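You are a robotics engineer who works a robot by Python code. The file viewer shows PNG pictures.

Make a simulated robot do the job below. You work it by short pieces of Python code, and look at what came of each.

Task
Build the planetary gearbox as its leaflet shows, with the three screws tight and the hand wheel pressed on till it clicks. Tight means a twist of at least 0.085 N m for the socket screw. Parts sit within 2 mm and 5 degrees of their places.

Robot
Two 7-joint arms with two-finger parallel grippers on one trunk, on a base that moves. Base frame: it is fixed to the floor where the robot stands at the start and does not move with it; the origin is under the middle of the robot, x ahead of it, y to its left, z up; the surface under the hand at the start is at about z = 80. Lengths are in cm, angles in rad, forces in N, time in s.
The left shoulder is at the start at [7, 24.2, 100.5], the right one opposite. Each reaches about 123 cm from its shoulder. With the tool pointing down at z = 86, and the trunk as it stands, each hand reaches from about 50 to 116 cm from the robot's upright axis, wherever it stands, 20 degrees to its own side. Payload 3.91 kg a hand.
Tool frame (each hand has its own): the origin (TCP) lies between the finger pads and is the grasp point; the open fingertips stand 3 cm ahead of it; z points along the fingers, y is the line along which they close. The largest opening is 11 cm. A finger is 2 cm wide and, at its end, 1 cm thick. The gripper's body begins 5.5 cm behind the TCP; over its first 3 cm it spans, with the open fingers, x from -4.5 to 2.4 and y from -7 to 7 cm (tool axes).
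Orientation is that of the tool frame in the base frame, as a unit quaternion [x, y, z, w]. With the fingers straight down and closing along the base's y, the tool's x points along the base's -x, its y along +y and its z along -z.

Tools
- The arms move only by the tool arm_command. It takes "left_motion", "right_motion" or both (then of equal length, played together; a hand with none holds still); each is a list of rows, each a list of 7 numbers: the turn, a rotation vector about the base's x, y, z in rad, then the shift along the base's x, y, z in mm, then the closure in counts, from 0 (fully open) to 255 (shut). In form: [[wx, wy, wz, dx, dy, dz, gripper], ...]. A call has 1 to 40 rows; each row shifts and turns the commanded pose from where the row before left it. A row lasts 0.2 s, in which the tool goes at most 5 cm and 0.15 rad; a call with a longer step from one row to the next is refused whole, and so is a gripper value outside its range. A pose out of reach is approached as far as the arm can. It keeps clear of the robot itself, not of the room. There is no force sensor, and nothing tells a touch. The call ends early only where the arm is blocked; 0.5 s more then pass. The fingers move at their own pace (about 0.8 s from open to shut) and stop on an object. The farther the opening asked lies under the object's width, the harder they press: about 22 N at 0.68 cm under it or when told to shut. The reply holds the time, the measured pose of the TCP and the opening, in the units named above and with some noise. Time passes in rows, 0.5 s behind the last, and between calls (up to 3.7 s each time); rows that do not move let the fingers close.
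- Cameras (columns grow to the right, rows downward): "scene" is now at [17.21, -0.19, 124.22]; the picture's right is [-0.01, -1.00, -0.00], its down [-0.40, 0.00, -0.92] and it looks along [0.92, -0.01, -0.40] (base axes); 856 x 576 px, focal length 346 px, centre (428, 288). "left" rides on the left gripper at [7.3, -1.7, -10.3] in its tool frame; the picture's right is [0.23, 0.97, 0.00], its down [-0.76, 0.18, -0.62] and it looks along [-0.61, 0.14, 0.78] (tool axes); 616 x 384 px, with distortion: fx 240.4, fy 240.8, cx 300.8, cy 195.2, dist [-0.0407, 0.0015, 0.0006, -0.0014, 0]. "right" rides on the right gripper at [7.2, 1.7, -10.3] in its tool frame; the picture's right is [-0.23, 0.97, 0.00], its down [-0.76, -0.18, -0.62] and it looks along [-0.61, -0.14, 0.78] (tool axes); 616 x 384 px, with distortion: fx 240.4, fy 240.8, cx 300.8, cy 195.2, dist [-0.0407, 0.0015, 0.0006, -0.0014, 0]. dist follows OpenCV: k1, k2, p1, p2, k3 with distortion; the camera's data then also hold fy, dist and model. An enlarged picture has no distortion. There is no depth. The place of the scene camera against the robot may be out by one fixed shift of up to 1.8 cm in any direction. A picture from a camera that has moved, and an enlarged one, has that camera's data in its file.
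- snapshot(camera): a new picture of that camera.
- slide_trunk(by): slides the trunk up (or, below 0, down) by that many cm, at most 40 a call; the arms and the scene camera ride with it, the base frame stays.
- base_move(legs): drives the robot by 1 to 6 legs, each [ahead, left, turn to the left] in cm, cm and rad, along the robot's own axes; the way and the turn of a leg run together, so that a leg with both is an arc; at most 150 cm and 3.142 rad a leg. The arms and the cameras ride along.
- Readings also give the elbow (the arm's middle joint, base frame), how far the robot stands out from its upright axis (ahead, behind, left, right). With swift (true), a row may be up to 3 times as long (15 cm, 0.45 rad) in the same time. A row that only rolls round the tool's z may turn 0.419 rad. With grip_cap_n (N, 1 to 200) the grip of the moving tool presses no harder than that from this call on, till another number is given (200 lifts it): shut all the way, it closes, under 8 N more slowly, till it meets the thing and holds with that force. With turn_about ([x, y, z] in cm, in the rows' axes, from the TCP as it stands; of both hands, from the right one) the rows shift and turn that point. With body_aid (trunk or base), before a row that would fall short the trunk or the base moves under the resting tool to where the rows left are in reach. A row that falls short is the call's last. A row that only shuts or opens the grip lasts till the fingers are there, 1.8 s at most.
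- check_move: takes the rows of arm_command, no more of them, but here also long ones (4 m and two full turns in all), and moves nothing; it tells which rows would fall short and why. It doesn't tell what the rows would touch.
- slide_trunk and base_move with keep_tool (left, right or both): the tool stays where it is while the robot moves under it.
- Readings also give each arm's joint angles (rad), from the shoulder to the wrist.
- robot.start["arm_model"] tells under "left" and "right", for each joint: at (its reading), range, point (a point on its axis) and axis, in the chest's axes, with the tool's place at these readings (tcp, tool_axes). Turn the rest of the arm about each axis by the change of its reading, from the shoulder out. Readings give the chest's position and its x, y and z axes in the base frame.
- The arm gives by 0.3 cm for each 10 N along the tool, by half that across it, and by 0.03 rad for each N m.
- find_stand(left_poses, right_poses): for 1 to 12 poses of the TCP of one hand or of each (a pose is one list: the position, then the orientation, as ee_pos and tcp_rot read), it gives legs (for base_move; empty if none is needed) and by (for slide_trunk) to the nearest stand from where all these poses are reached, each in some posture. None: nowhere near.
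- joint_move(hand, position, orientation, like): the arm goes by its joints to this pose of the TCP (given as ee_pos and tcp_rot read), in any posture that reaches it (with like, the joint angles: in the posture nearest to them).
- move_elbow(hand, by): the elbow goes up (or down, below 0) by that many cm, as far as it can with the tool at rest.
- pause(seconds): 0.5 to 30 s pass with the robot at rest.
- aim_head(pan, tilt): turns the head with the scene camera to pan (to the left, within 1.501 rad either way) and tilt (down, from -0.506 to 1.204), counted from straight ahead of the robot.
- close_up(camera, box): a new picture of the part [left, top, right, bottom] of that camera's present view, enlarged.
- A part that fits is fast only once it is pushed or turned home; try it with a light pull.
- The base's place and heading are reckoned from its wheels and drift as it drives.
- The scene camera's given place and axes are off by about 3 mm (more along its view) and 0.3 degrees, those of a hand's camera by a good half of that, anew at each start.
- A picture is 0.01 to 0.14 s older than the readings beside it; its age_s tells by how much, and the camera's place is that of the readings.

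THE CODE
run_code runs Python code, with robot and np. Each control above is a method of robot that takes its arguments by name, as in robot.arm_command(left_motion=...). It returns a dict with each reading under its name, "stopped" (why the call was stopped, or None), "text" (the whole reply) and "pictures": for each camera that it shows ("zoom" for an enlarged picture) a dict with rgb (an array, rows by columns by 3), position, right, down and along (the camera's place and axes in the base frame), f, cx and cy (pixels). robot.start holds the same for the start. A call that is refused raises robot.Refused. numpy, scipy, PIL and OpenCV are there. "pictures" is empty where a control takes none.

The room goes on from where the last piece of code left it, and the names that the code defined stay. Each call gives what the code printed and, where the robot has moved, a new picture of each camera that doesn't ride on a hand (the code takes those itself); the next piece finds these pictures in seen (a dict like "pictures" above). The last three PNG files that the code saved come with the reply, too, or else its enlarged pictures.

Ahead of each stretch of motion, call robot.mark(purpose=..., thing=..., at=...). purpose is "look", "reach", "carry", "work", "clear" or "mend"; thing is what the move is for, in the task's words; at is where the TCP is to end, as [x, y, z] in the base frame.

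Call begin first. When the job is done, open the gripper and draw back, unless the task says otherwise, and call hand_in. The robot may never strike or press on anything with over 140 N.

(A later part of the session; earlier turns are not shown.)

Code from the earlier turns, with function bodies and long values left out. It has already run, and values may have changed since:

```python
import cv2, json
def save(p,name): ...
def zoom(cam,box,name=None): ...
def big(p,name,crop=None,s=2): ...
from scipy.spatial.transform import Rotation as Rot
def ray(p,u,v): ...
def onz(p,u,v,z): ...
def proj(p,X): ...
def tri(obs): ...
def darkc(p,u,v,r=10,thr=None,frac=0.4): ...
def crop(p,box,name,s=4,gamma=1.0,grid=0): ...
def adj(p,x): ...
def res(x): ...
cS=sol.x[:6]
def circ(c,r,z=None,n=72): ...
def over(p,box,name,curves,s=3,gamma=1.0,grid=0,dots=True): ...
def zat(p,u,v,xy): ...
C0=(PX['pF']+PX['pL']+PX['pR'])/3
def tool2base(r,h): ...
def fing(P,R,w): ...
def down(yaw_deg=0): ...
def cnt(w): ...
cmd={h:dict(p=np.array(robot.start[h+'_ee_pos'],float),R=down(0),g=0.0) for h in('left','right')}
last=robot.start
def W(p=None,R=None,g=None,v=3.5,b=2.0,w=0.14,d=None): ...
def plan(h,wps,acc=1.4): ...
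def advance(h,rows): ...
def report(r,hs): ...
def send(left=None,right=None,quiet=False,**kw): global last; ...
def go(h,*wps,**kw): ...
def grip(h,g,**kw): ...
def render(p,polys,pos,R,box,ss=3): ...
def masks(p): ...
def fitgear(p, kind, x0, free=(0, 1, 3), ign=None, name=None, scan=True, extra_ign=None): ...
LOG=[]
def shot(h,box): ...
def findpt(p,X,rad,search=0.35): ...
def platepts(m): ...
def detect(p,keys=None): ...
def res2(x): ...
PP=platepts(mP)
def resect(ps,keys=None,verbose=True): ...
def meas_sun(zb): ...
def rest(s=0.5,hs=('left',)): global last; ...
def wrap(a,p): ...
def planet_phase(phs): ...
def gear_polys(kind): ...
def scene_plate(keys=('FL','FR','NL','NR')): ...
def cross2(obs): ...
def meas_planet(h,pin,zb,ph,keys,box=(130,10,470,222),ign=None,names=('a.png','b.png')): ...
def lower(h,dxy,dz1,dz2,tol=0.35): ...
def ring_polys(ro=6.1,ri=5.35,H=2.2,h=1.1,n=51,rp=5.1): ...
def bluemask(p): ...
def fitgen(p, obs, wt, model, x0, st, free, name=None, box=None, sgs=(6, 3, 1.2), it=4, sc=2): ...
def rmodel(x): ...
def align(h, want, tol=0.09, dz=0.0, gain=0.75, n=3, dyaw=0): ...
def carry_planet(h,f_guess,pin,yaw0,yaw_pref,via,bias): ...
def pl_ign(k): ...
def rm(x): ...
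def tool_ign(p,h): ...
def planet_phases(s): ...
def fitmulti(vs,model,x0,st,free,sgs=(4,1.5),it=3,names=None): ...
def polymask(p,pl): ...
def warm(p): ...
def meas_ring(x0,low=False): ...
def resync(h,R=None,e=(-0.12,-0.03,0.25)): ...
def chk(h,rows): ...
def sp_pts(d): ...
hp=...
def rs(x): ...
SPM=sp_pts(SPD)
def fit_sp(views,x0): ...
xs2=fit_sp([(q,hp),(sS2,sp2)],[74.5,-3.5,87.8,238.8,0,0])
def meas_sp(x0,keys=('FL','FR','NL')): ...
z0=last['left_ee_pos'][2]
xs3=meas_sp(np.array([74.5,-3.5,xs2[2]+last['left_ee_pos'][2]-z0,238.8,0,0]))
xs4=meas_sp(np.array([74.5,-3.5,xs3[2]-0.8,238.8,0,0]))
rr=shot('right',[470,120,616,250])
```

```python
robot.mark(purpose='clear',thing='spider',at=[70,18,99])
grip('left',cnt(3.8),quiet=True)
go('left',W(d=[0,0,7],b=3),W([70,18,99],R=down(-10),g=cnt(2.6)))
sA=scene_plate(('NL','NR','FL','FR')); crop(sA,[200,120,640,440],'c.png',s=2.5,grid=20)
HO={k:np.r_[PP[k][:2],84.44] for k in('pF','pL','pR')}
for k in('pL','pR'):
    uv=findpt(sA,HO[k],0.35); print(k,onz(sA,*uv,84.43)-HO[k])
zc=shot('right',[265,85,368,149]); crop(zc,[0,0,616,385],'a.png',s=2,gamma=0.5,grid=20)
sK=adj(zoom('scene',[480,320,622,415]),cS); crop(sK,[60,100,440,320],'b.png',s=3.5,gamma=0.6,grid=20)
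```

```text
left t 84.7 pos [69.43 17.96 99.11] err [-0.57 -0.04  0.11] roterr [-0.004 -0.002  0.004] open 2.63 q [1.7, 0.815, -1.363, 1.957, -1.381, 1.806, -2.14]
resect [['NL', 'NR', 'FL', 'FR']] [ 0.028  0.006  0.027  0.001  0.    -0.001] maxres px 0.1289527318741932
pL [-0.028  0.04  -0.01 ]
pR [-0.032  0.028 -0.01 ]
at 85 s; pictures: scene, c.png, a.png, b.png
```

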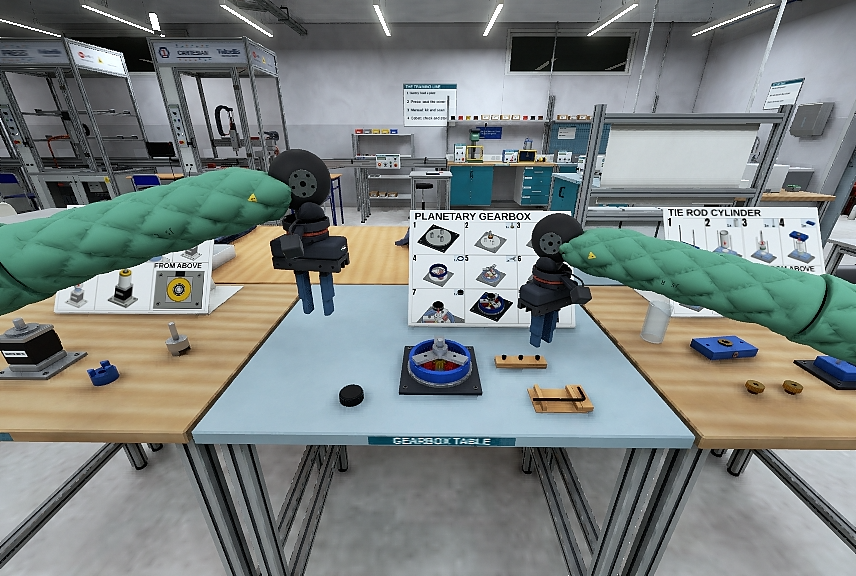

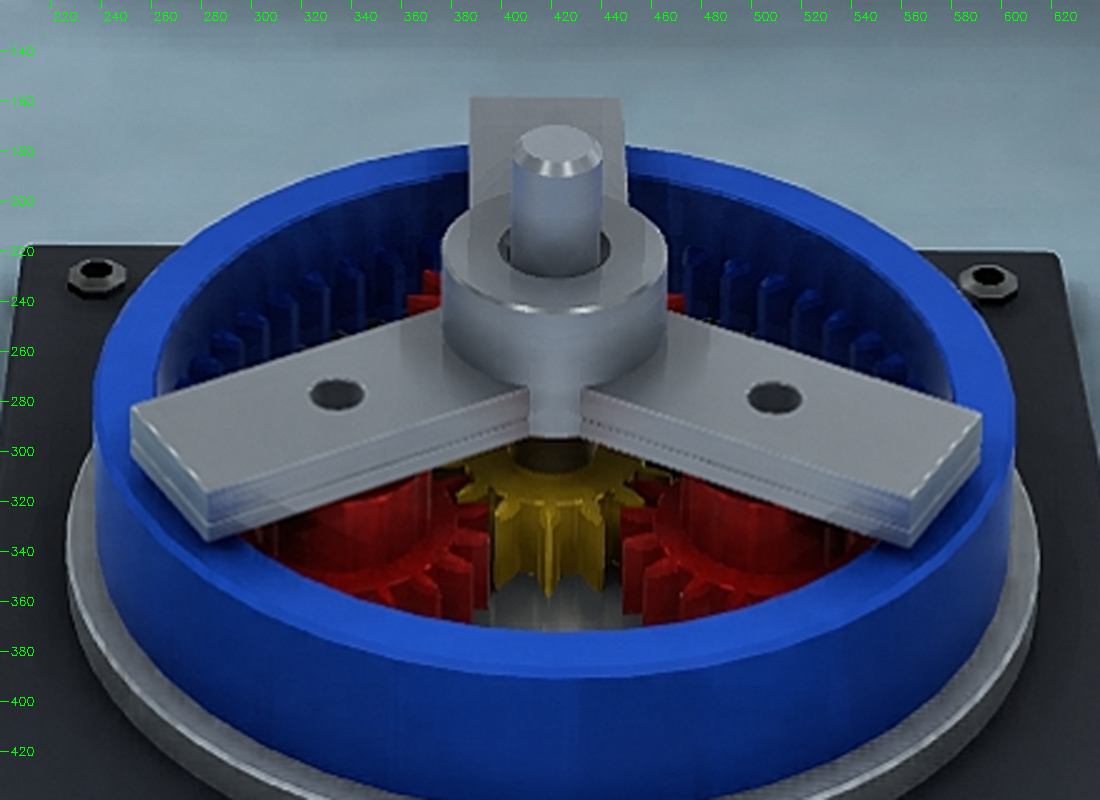

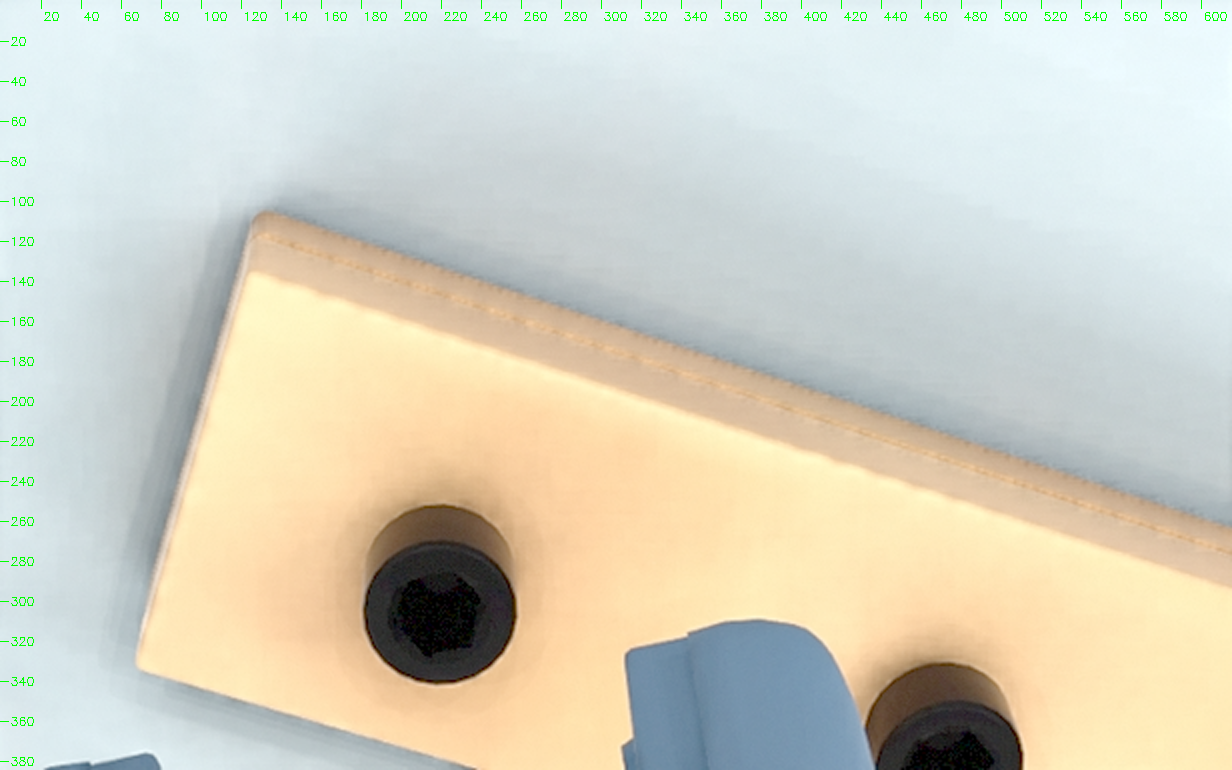

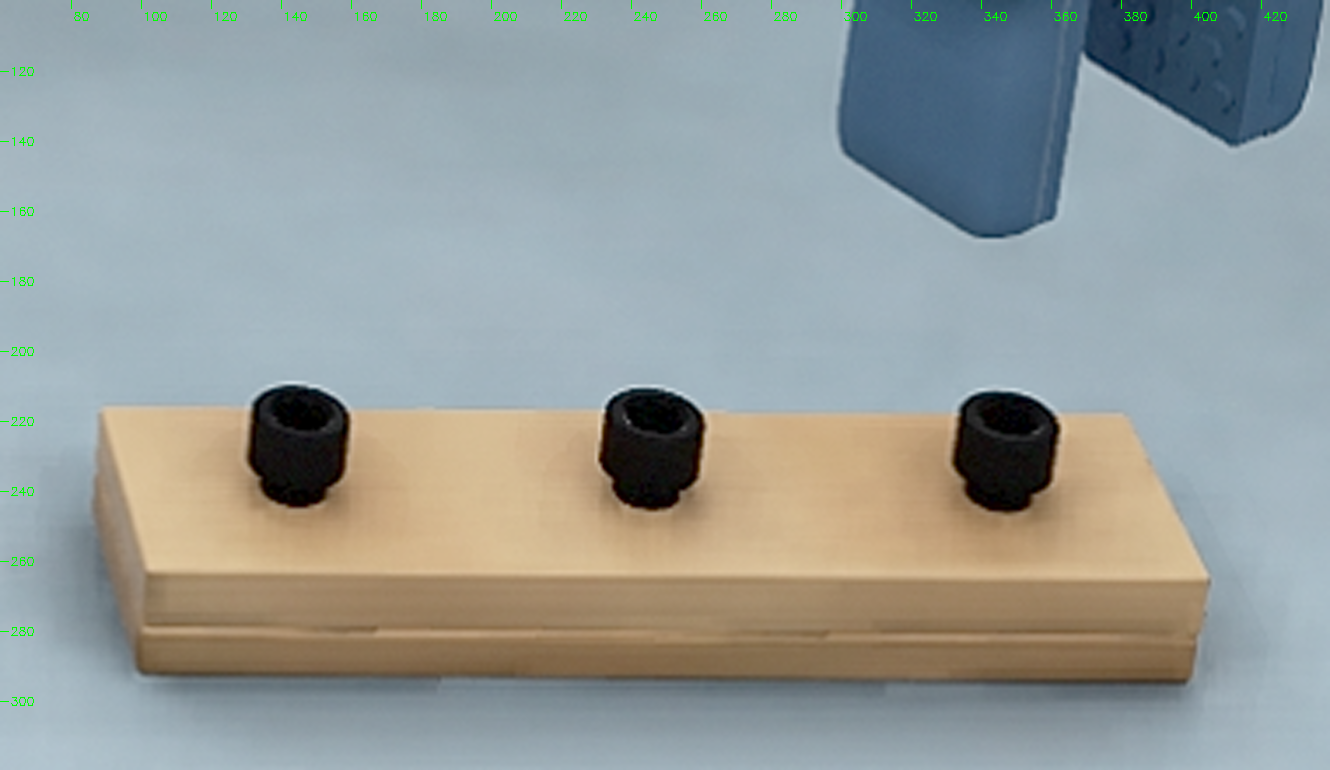

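```python
zf=shot('right',[255,120,358,184]); a=crop(zf,[0,0,616,385],'a.png',s=2,gamma=0.7,grid=20)
zg=shot('left',[245,120,348,184]); a=crop(zg,[0,0,616,385],'b.png',s=2,gamma=0.6,grid=20)
def camT(p): return np.array(p['position']),np.array([p['right'],p['down'],p['along']]).T
CT={}
for h in('left','right'):
    ts=[];Rs=[];seen_=set()
    for hh,P,q,pos,r_,d_,a_ in LOG:
        if hh!=h or tuple(P) in seen_: continue
        seen_.add(tuple(P)); R=Rot.from_quat(q); ts.append(R.inv().apply(pos-np.array(P))); Rs.append(R.inv()*Rot.from_matrix(np.array([r_,d_,a_]).T))
    ts=np.array(ts); CT[h]=(np.median(ts,0),Rot.concatenate(Rs).mean()); print(h,len(ts),np.median(ts,0),ts.std(0),CT[h][1].as_matrix().T)
print(last['left_opening'],last['right_opening'])
```

```text
left 22 [  7.366  -1.61  -10.294] [0.082 0.077 0.082] [[ 0.227  0.974  0.   ]
 [-0.762  0.178 -0.623]
 [-0.607  0.141  0.782]]
right 12 [  7.286   1.61  -10.275] [0.079 0.063 0.118] [[-0.226  0.974 -0.001]
 [-0.762 -0.177 -0.623]
 [-0.607 -0.14   0.782]]
2.63 2.3
at 85 s; pictures: a.png, b.png
```

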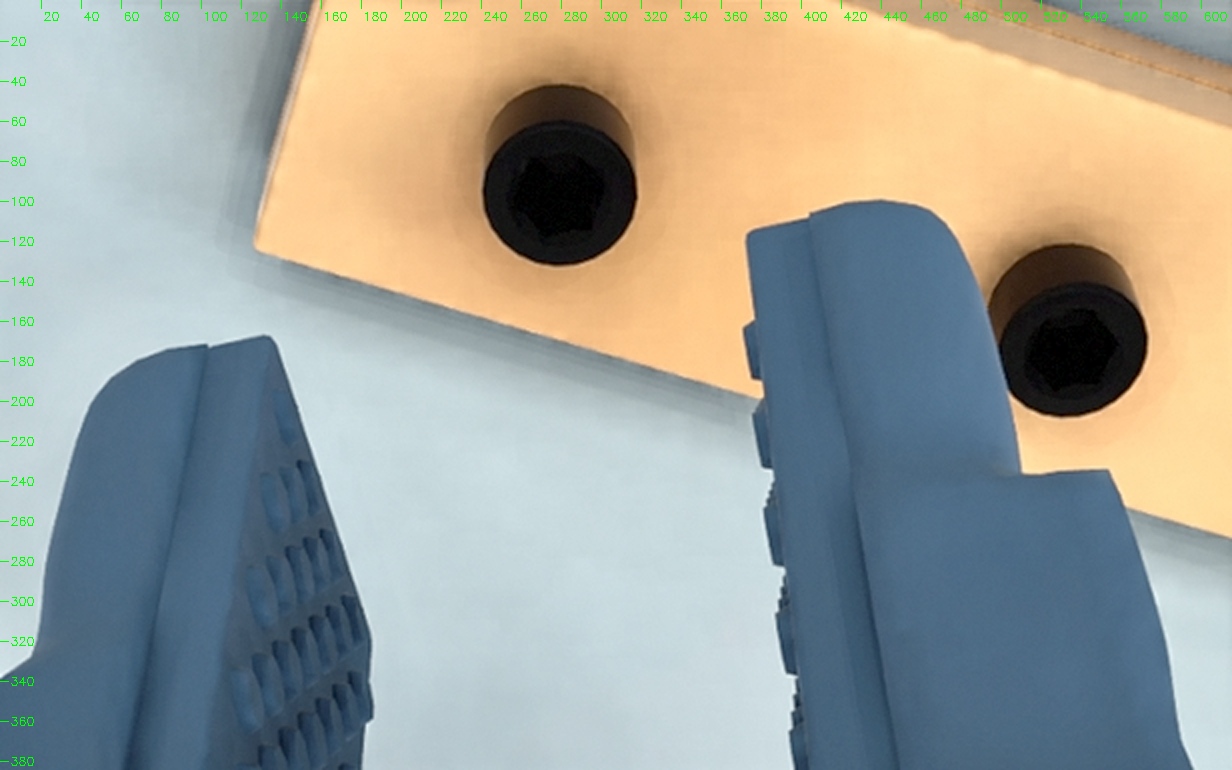

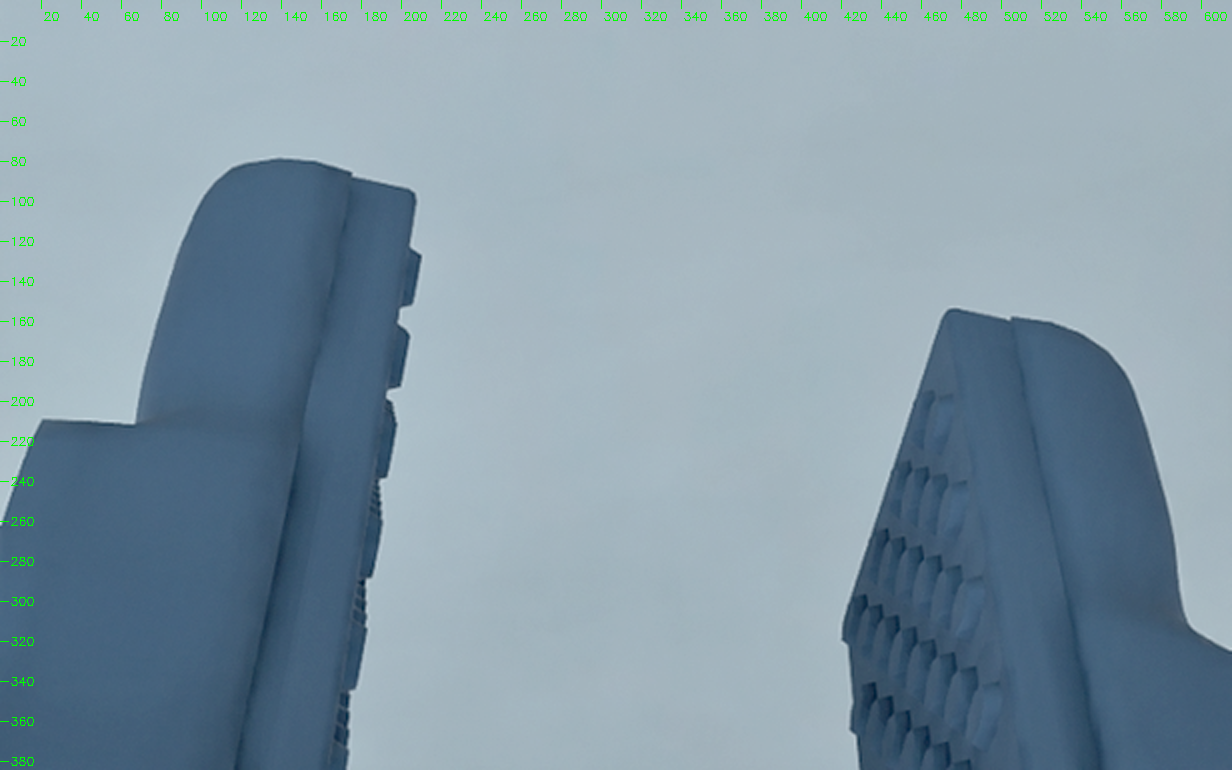

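```python
def intool(p,h):
    q=dict(p); t,R=CT[h]; M=R.as_matrix(); q['position']=t.copy(); q['right'],q['down'],q['along']=M[:,0],M[:,1],M[:,2]; return q
for p,h,pts in((zf,'right',[(270,335),(372,640),(746,229)]),(zg,'left',[(948,308),(842,630),(416,191)])):
    for z in(3.0,3.2):
        print(h,z,[onz(intool(p,h),u/2-.25,v/2-.25,z)[:2] for u,v in pts])
print(last['right_ee_pos'],cmd['right']['p'],zf['position'])
for u,v in[(560,192),(1073,349)]:
    print(onz(zf,u/2-.25,v/2-.25,82.0))
for (u,v),hv in zip([(300,408),(654,411),(1008,414)],[None,(1073,349),(560,192)]):
    uv=(60+u/3.5-.36,100+v/3.5-.36); print('scene',onz(sK,*uv,82.0), tri([(sK,*uv),(zf,hv[0]/2-.25,hv[1]/2-.25)]) if hv else '')
print('block',[onz(sK,60+u/3.5-.36,100+v/3.5-.36,79.9) for u,v in[(139,673),(1190,682)]],zat(sK,60+146/3.5-.36,100+572/3.5-.36,onz(sK,60+139/3.5-.36,100+673/3.5-.36,79.9)),zat(sK,60+142/3.5-.36,100+626/3.5-.36,onz(sK,60+139/3.5-.36,100+673/3.5-.36,79.9)))
```

```text
right 3.0 [array([ 0.915, -1.318]), array([-1.004, -1.299]), array([0.939, 1.168])]
right 3.2 [array([ 0.819, -1.362]), array([-1.129, -1.343]), array([0.843, 1.162])]
left 3.0 [array([1.144, 1.313]), array([-0.865,  1.303]), array([ 1.155, -1.442])]
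left 3.2 [array([1.051, 1.357]), array([-0.989,  1.347]), array([ 1.062, -1.44 ])]
[76.12, -24.11, 88.5] [ 76.25 -24.15  88.5 ] [ 68.89 -26.33  98.76]
[ 76.202 -23.992  82.   ]
[ 76.273 -20.482  82.   ]
scene [ 76.321 -17.067  82.   ] 
scene [ 76.246 -20.577  82.   ] (array([ 76.219, -20.534,  82.053]), [0.03978790988110209, 0.039787909881099294])
scene [ 76.17  -24.084  82.   ] (array([ 76.153, -24.034,  82.043]), [0.04382116767200004, 0.043821167672004196])
block [array([ 74.856, -15.352,  79.9  ]), array([ 74.638, -25.693,  79.9  ])] [ 74.863 -15.325  81.097] [ 74.86  -15.337  80.458]
at 85 s; pictures: none, as the robot has not moved
```

```python
CT['right']=(np.array([7.356,1.69,-10.3]),CT['right'][1]); CT['left']=(np.array([7.27,-1.55,-10.3]),CT['left'][1])
SCR=[np.array([76.15,-24.06]),np.array([76.23,-20.56]),np.array([76.31,-17.06])]
def screw_polys(full=True):
    head=np.vstack([circ([0,0,-0.03],0.5,n=32),circ([0,0,0],0.47,n=32),circ([0,0,-0.6],0.5,n=32)])
    sh=np.vstack([circ([0,0,-0.6],0.3,n=24),circ([0,0,-1.53],0.3,n=24),circ([0,0,-1.6],0.23,n=24)])
    return [head,sh] if full else [head]
robot.mark(purpose='reach',thing='screw',at=[76.15,-24.06,84.6])
go('right',W(d=[0.04,0.07,-3.8],v=1.2,g=cnt(1.9)))
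zf2=shot('right',[255,120,358,184]); T=intool(zf2,'right')
over(T,[0,0,616,385],'a.png',[circ([0,0,2.52],0.5),circ([0,0,3.12],0.5)],s=2,gamma=0.6,grid=20)
sK=adj(zoom('scene',[480,320,622,415]),cS); crop(sK,[260,150,440,320],'b.png',s=5,gamma=0.6,grid=20)
```

```text
right t 86.4 pos [ 76.19 -23.92  84.7 ] err [-0.1   0.16  0.  ] roterr [0.001 0.002 0.   ] open 1.9 q [1.539, 0.871, -1.445, 1.857, -1.569, 1.669, -2.683]
at 86 s; pictures: scene, a.png, b.png
```

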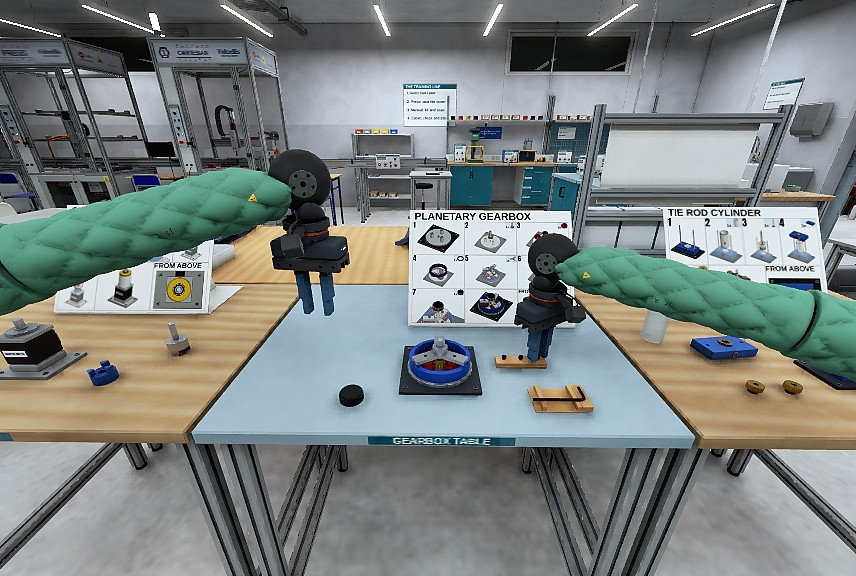

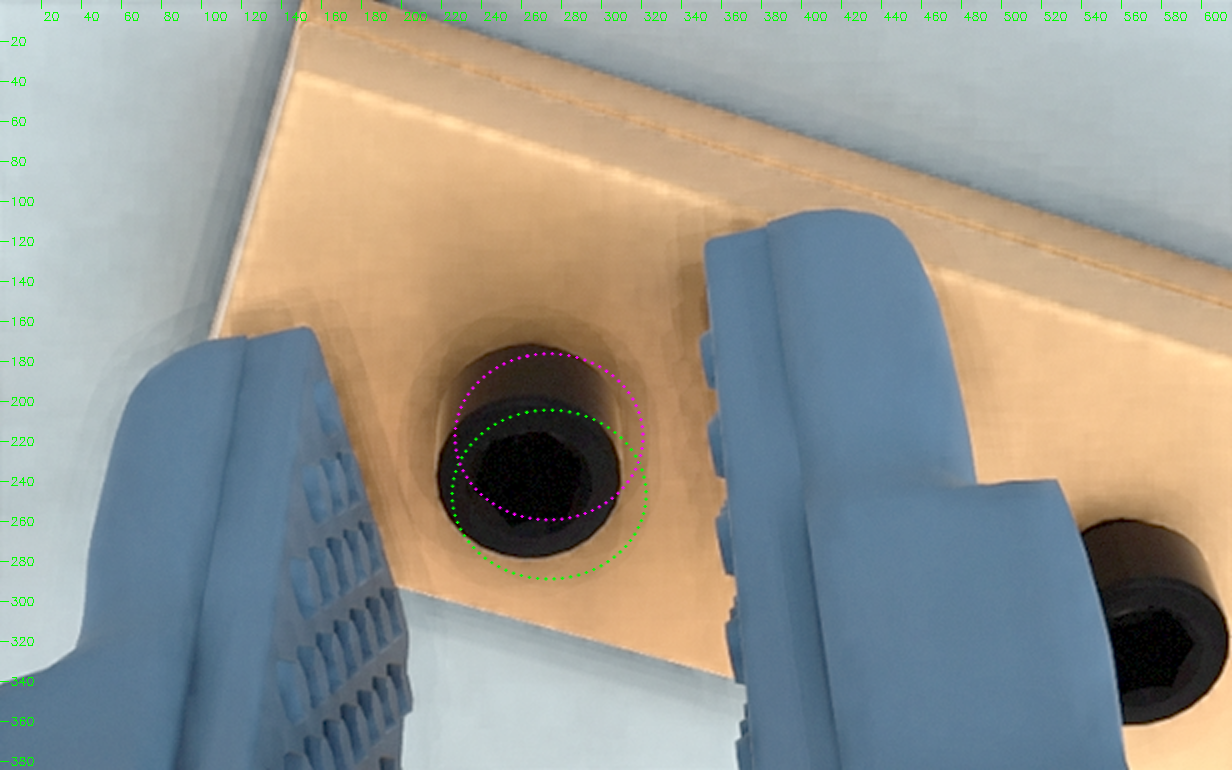

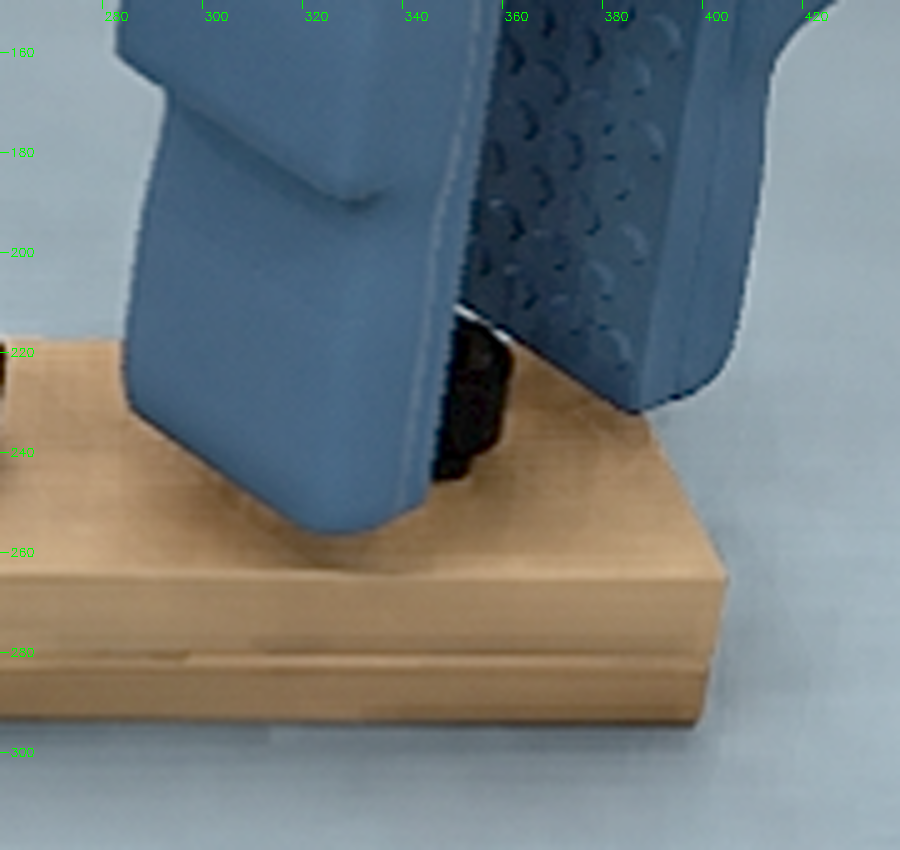

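```python
def screw_polys(full=True,rh=0.48):
    head=np.vstack([circ([0,0,-0.04],rh,n=32),circ([0,0,0],rh-0.04,n=32),circ([0,0,-0.6],rh,n=32)])
    sh=np.vstack([circ([0,0,-0.6],0.3,n=24),circ([0,0,-1.53],0.3,n=24),circ([0,0,-1.6],0.23,n=24)])
    return [head,sh] if full else [head]
go('right',W(d=[-0.06,-0.10,0.0],v=0.5),quiet=True)
grip('right',255,grip_cap_n=12)
zf3=shot('right',[255,120,358,184]); T=intool(zf3,'right')
over(T,[0,0,616,385],'a.png',[circ([0,0,2.52],0.48),circ([0,0,3.12],0.48)],s=2,gamma=0.6,grid=20)
```

```text
right t 87.7 pos [ 76.2  -24.01  84.83] err [-0.03  0.17  0.13] roterr [0.003 0.005 0.002] open 0.94 q [1.538, 0.871, -1.443, 1.857, -1.566, 1.67, -2.684]
at 88 s; pictures: scene, a.png
```

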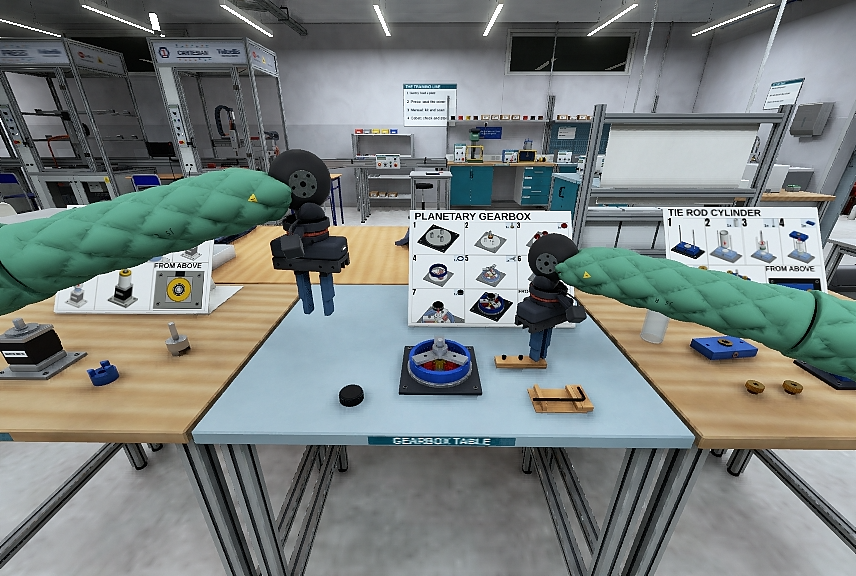

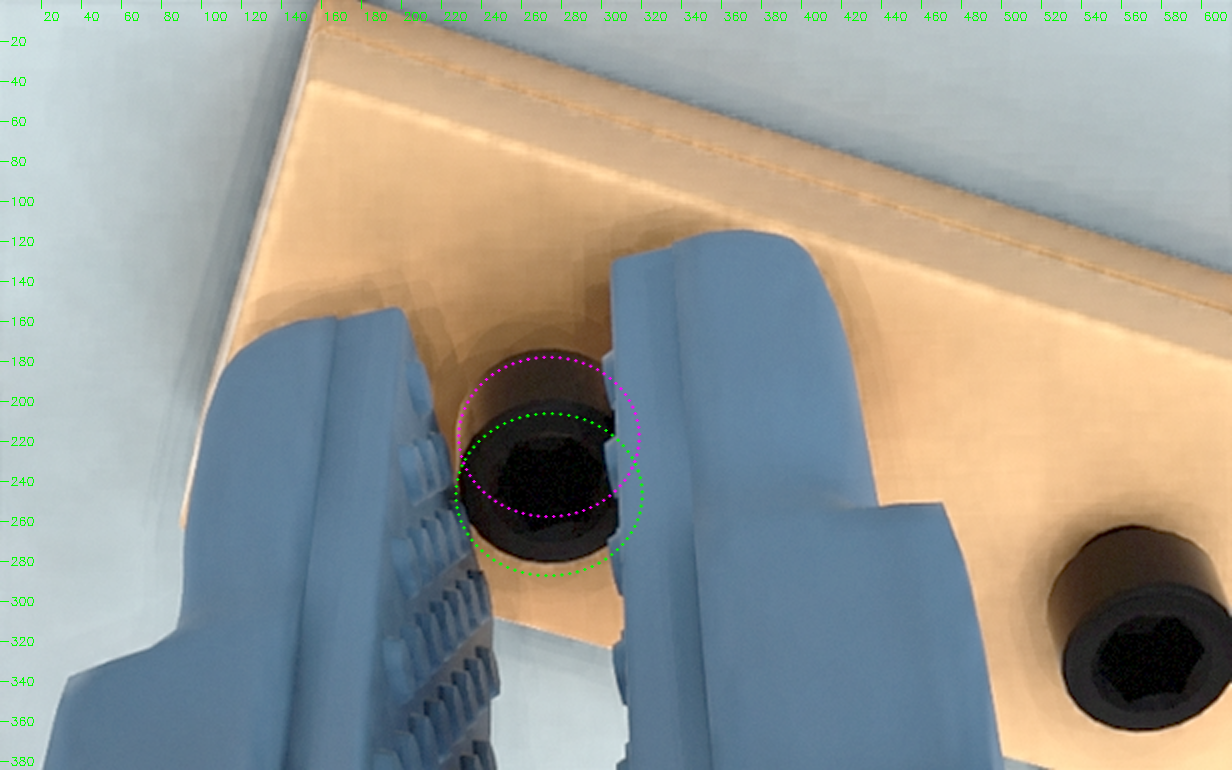

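```python
robot.mark(purpose='carry',thing='screw',at=[77.8,-3.57,88.2])
rows=plan('right',[W(d=[0,0,1.6],v=1.0,b=0.3),W([76.4,-23.0,91.0],b=2.5),W([77.92,-3.62,91.0],R=down(35),b=1.2),W([77.92,-3.62,89.1],v=0.8)])
if chk('right',rows):
    send(right=rows)
    w1=shot('right',[130,10,470,222]); crop(w1,[0,0,616,385],'c.png',s=2,grid=40)
    z1=shot('right',[255,105,358,169]); crop(z1,[0,0,616,385],'a.png',s=2,gamma=0.7,grid=20)
    sA=scene_plate(('NL','NR','FL','FR')); crop(sA,[300,60,560,300],'b.png',s=4,grid=20)
```

```text
right t 91.0 pos [77.68 -3.42 89.23] err [-0.24  0.2   0.13] roterr [ 0.001 -0.002 -0.006] open 0.93 q [1.607, 0.531, -1.445, 1.731, -1.527, 1.7, -2.543]
resect [['NL', 'NR', 'FL', 'FR']] [ 0.034  0.014  0.024  0.     0.    -0.001] maxres px 0.09433492281965528
at 91 s; pictures: scene, c.png, a.png, b.png
```

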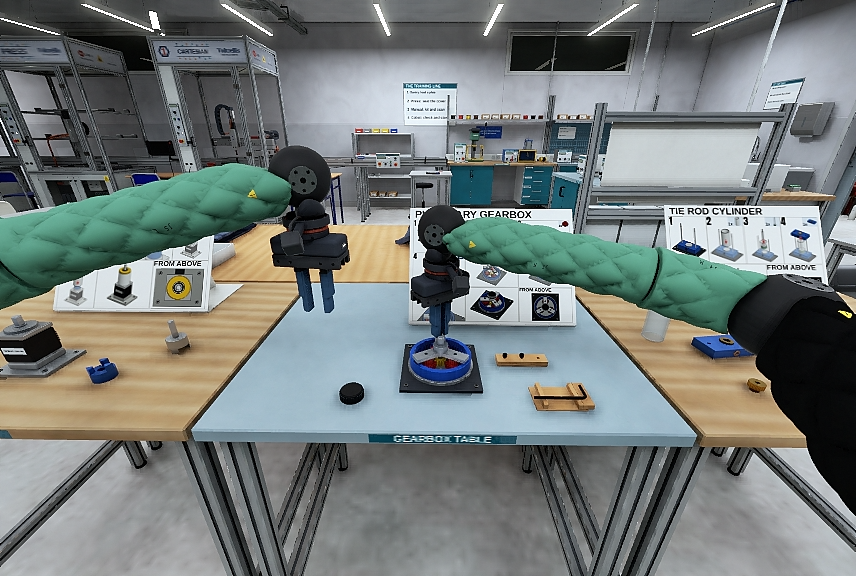

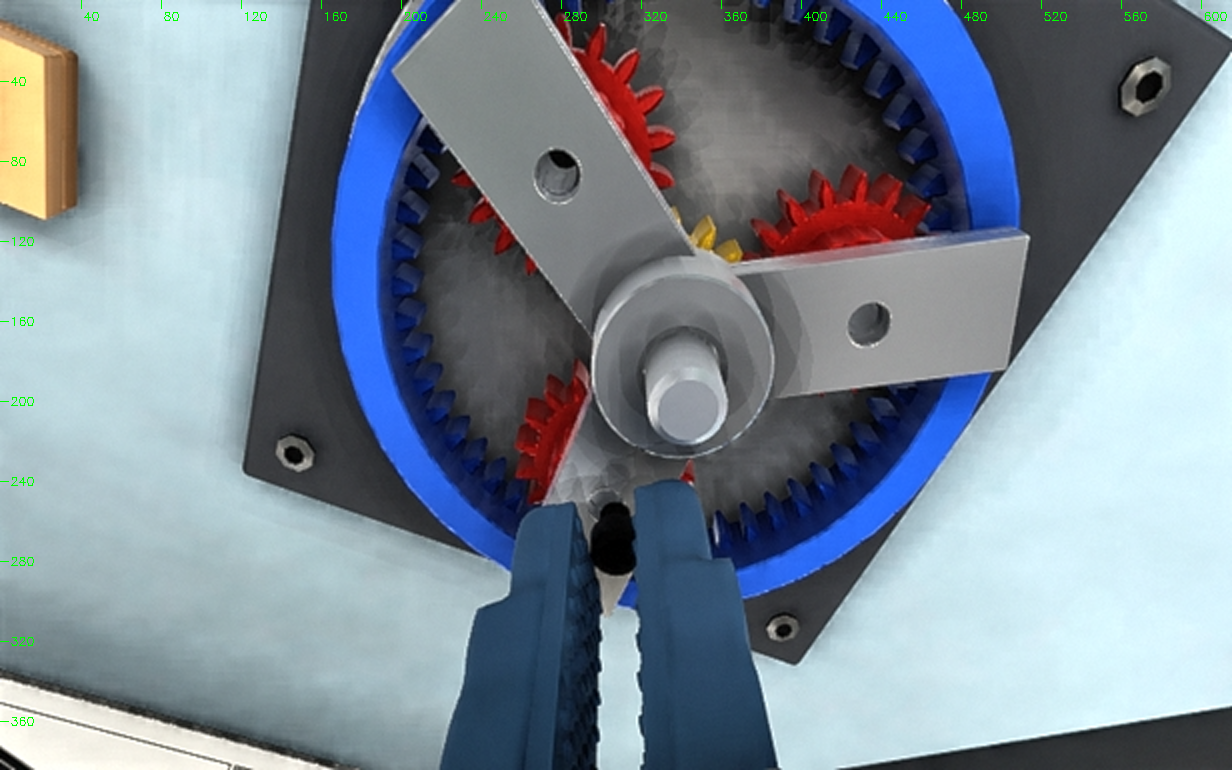

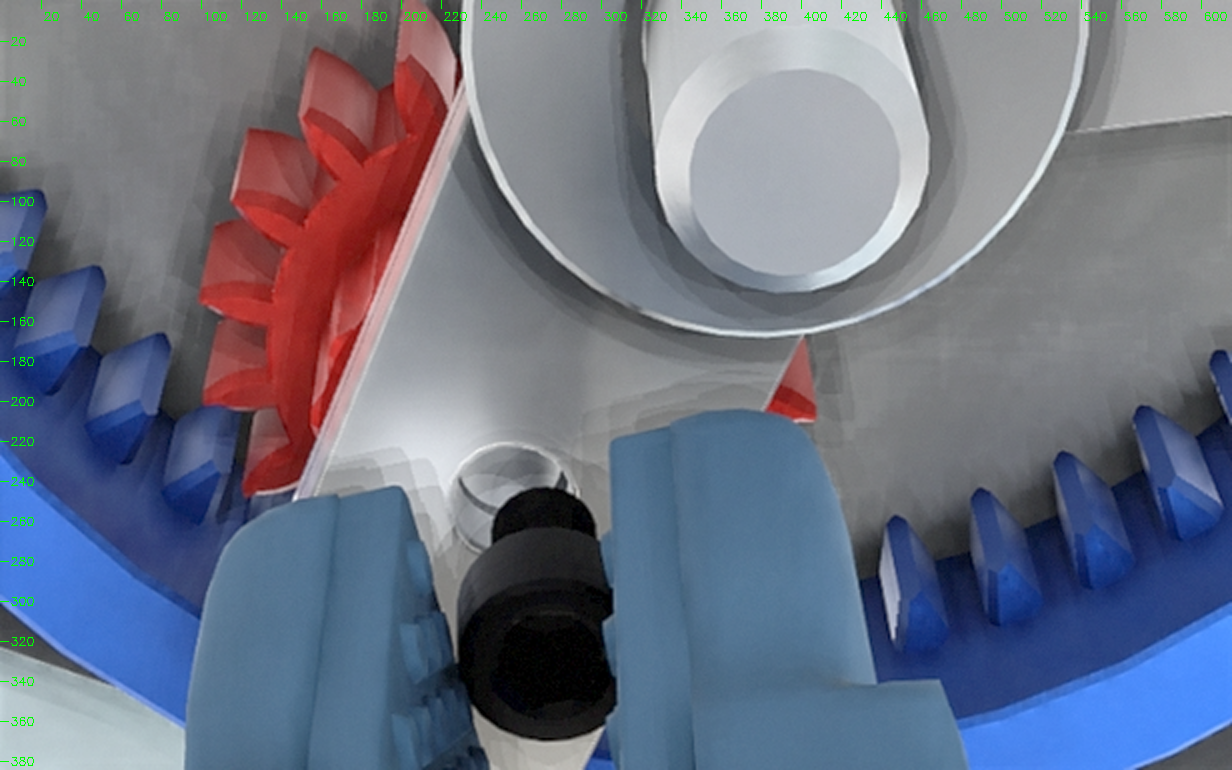

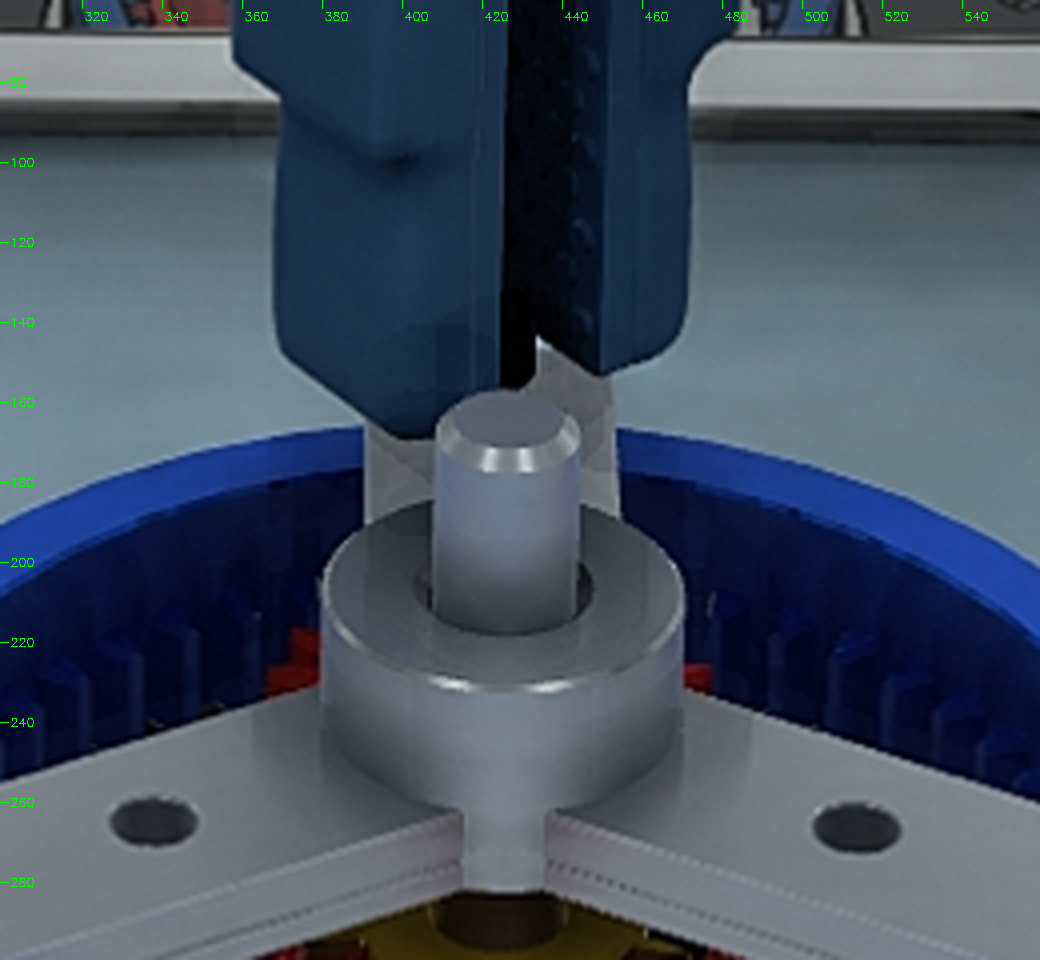

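```python
def darkmask(p,lo=45,hi=75):
    im=np.asarray(p['rgb']).astype(np.float32); return np.clip((hi-im.max(2))/(hi-lo),0,1)
def fingmask(p):
    m=masks(p)['finger']&(np.asarray(p['rgb'])[...,2]>40); m=cv2.morphologyEx(m.astype(np.uint8),cv2.MORPH_OPEN,np.ones((3,3),np.uint8)); m=cv2.morphologyEx(m,cv2.MORPH_CLOSE,np.ones((9,9),np.uint8)); return cv2.dilate(m,np.ones((7,7),np.uint8))>0
FLIP=Rot.from_euler('x',180,degrees=True)
SCP=screw_polys()
def sm(x): return SCP,x[:3],Rot.from_rotvec([np.radians(x[3]),np.radians(x[4]),0])*FLIP
def fit_screw_tool(p,h,ztop,name=None,free=(0,1,3,4),x0=(0.05,0)):
    T=intool(p,h); x,c=fitgen(T,darkmask(p,60,100),1-fingmask(p),sm,[*x0,ztop,0,0],[.005,.005,.02,.5,.5],free,name=name,sgs=(5,2,1.2),sc=5)
    _,pos,R=sm(x); tip=pos+R.apply([0,0,-1.6]); return x,c,tip
def tool_of(p,h):
    t,Rc=CT[h]; pos,M=camT(p); R=Rot.from_matrix(M)*Rc.inv(); return pos-R.apply(t),R
Pt,Rt=tool_of(zf3,'right'); print('pick TCP',Pt,'ztop in tool',Pt[2]-0.095-82.05)
a=onz(intool(zf3,'right'),550/2-.25,480/2-.25,2.6); b=onz(intool(zf3,'right'),1149/2-.25,657/2-.25,2.6); print('spacing',np.linalg.norm(a-b),'-> z',-10.3+12.9*3.5/np.linalg.norm(a-b))
for zt in(2.5,2.6,2.7): print(zt,fit_screw_tool(z1,'right',zt,name='a.png' if zt==2.6 else None))
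c=resect([w1],['FL','FR','NL']); q=adj(z1,c); Pt,Rt=tool_of(q,'right'); print(Pt,(Rt*down(35).inv()).as_rotvec())
x,cc,tip=fit_screw_tool(z1,'right',2.6); tipw=Pt+Rt.apply(tip); print('tip',tipw,'top',Pt+Rt.apply(x[:3]))
HO={k:np.r_[PP[k][:2]+[-0.025,0.034],84.43] for k in('pF','pL','pR')}
print('offset',tipw-HO['pF'])
over(q,[180,180,360,385],'b.png',[circ(HO['pF'],0.35,n=36),circ(tipw,0.23,n=24)],s=5,gamma=0.8)
```

```text
pick TCP [ 76.313 -24.052  84.798] ztop in tool 2.653276530740314
spacing 3.4191787468347963 -> z 2.904925317752479
2.5 (array([ 0.079,  0.012,  2.5  ,  1.116, -2.38 ]), 50.19890594482422, array([ 0.012, -0.02 ,  4.098]))
2.6 (array([ 0.018, -0.007,  2.6  ,  0.896, -1.918]), 50.303321838378906, array([-0.035, -0.032,  4.199]))
2.7 (array([-0.043, -0.026,  2.7  ,  0.575, -1.387]), 51.15354919433594, array([-0.082, -0.043,  4.299]))
resect [['FL', 'FR', 'NL']] [-0.162  0.051 -0.109  0.001  0.001 -0.001] maxres px 0.23629274013222812
[77.636 -3.417 89.093] [ 0.004 -0.002 -0.006]
tip [77.69  -3.408 84.894] top [77.629 -3.424 86.493]
offset [-0.091  0.125  0.464]
at 91 s; pictures: a.png, b.png
```

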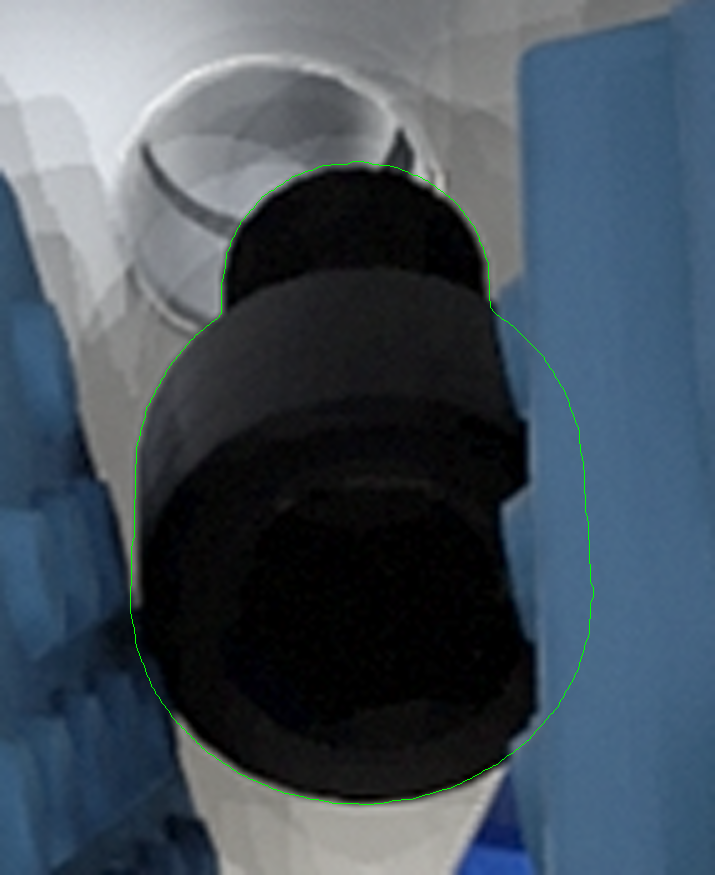

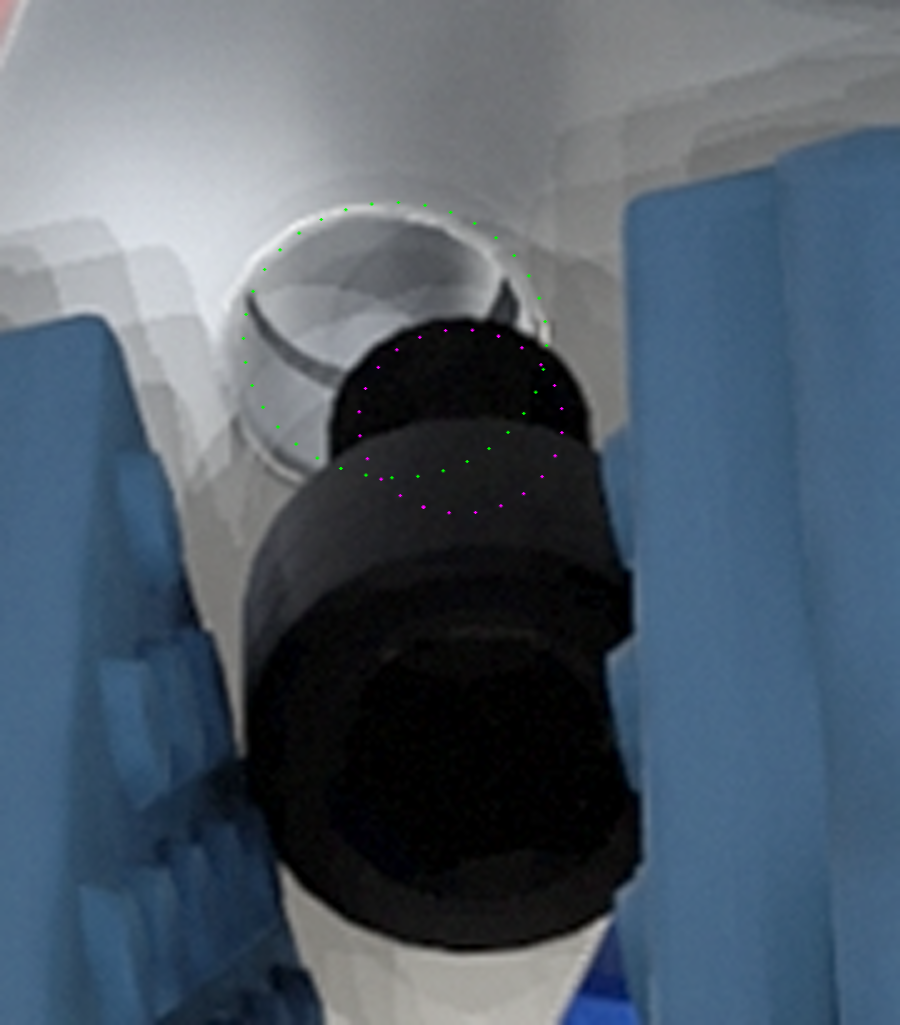

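```python
HO['pF']=np.r_[77.80,-3.555,84.43]
def meas_screw(k,zt,keys,free=(0,1,3,4)):
    w=shot('right',[130,10,470,222]); z=shot('right',[255,105,358,169])
    c=resect([w],list(keys)); q=adj(z,c); Pt,Rt=tool_of(q,'right')
    x,cc,tip=fit_screw_tool(z,'right',zt,free=free); tipw=Pt+Rt.apply(tip); print('in hand',x,'tip',tipw,'offset',tipw-HO[k])
    over(q,[160,160,380,385],'b.png',[circ(HO[k],0.35,n=36),circ(tipw,0.23,n=24)],s=4,gamma=0.8); crop(w,[0,0,616,385],'a.png',s=1.5)
    return tipw-HO[k],Pt,Rt,x
go('right',W(d=[0.06,-0.11,-0.22],v=0.4))
off,Pt,Rt,xh=meas_screw('pF',2.65,['FL','FR','NL'])
```

```text
right t 91.5 pos [77.9  -3.6  89.01] err [-0.08  0.13  0.13] roterr [ 0.001 -0.002 -0.006] open 0.93 q [1.606, 0.531, -1.447, 1.73, -1.529, 1.698, -2.546]
resect [['FL', 'FR', 'NL']] [-0.152 -0.021 -0.1    0.     0.001 -0.001] maxres px 0.21163496546733995
in hand [-0.044 -0.03   2.65  -1.277  3.788] tip [77.694 -3.55  84.685] offset [-0.106  0.005  0.255]
at 92 s; pictures: scene, b.png, a.png
```

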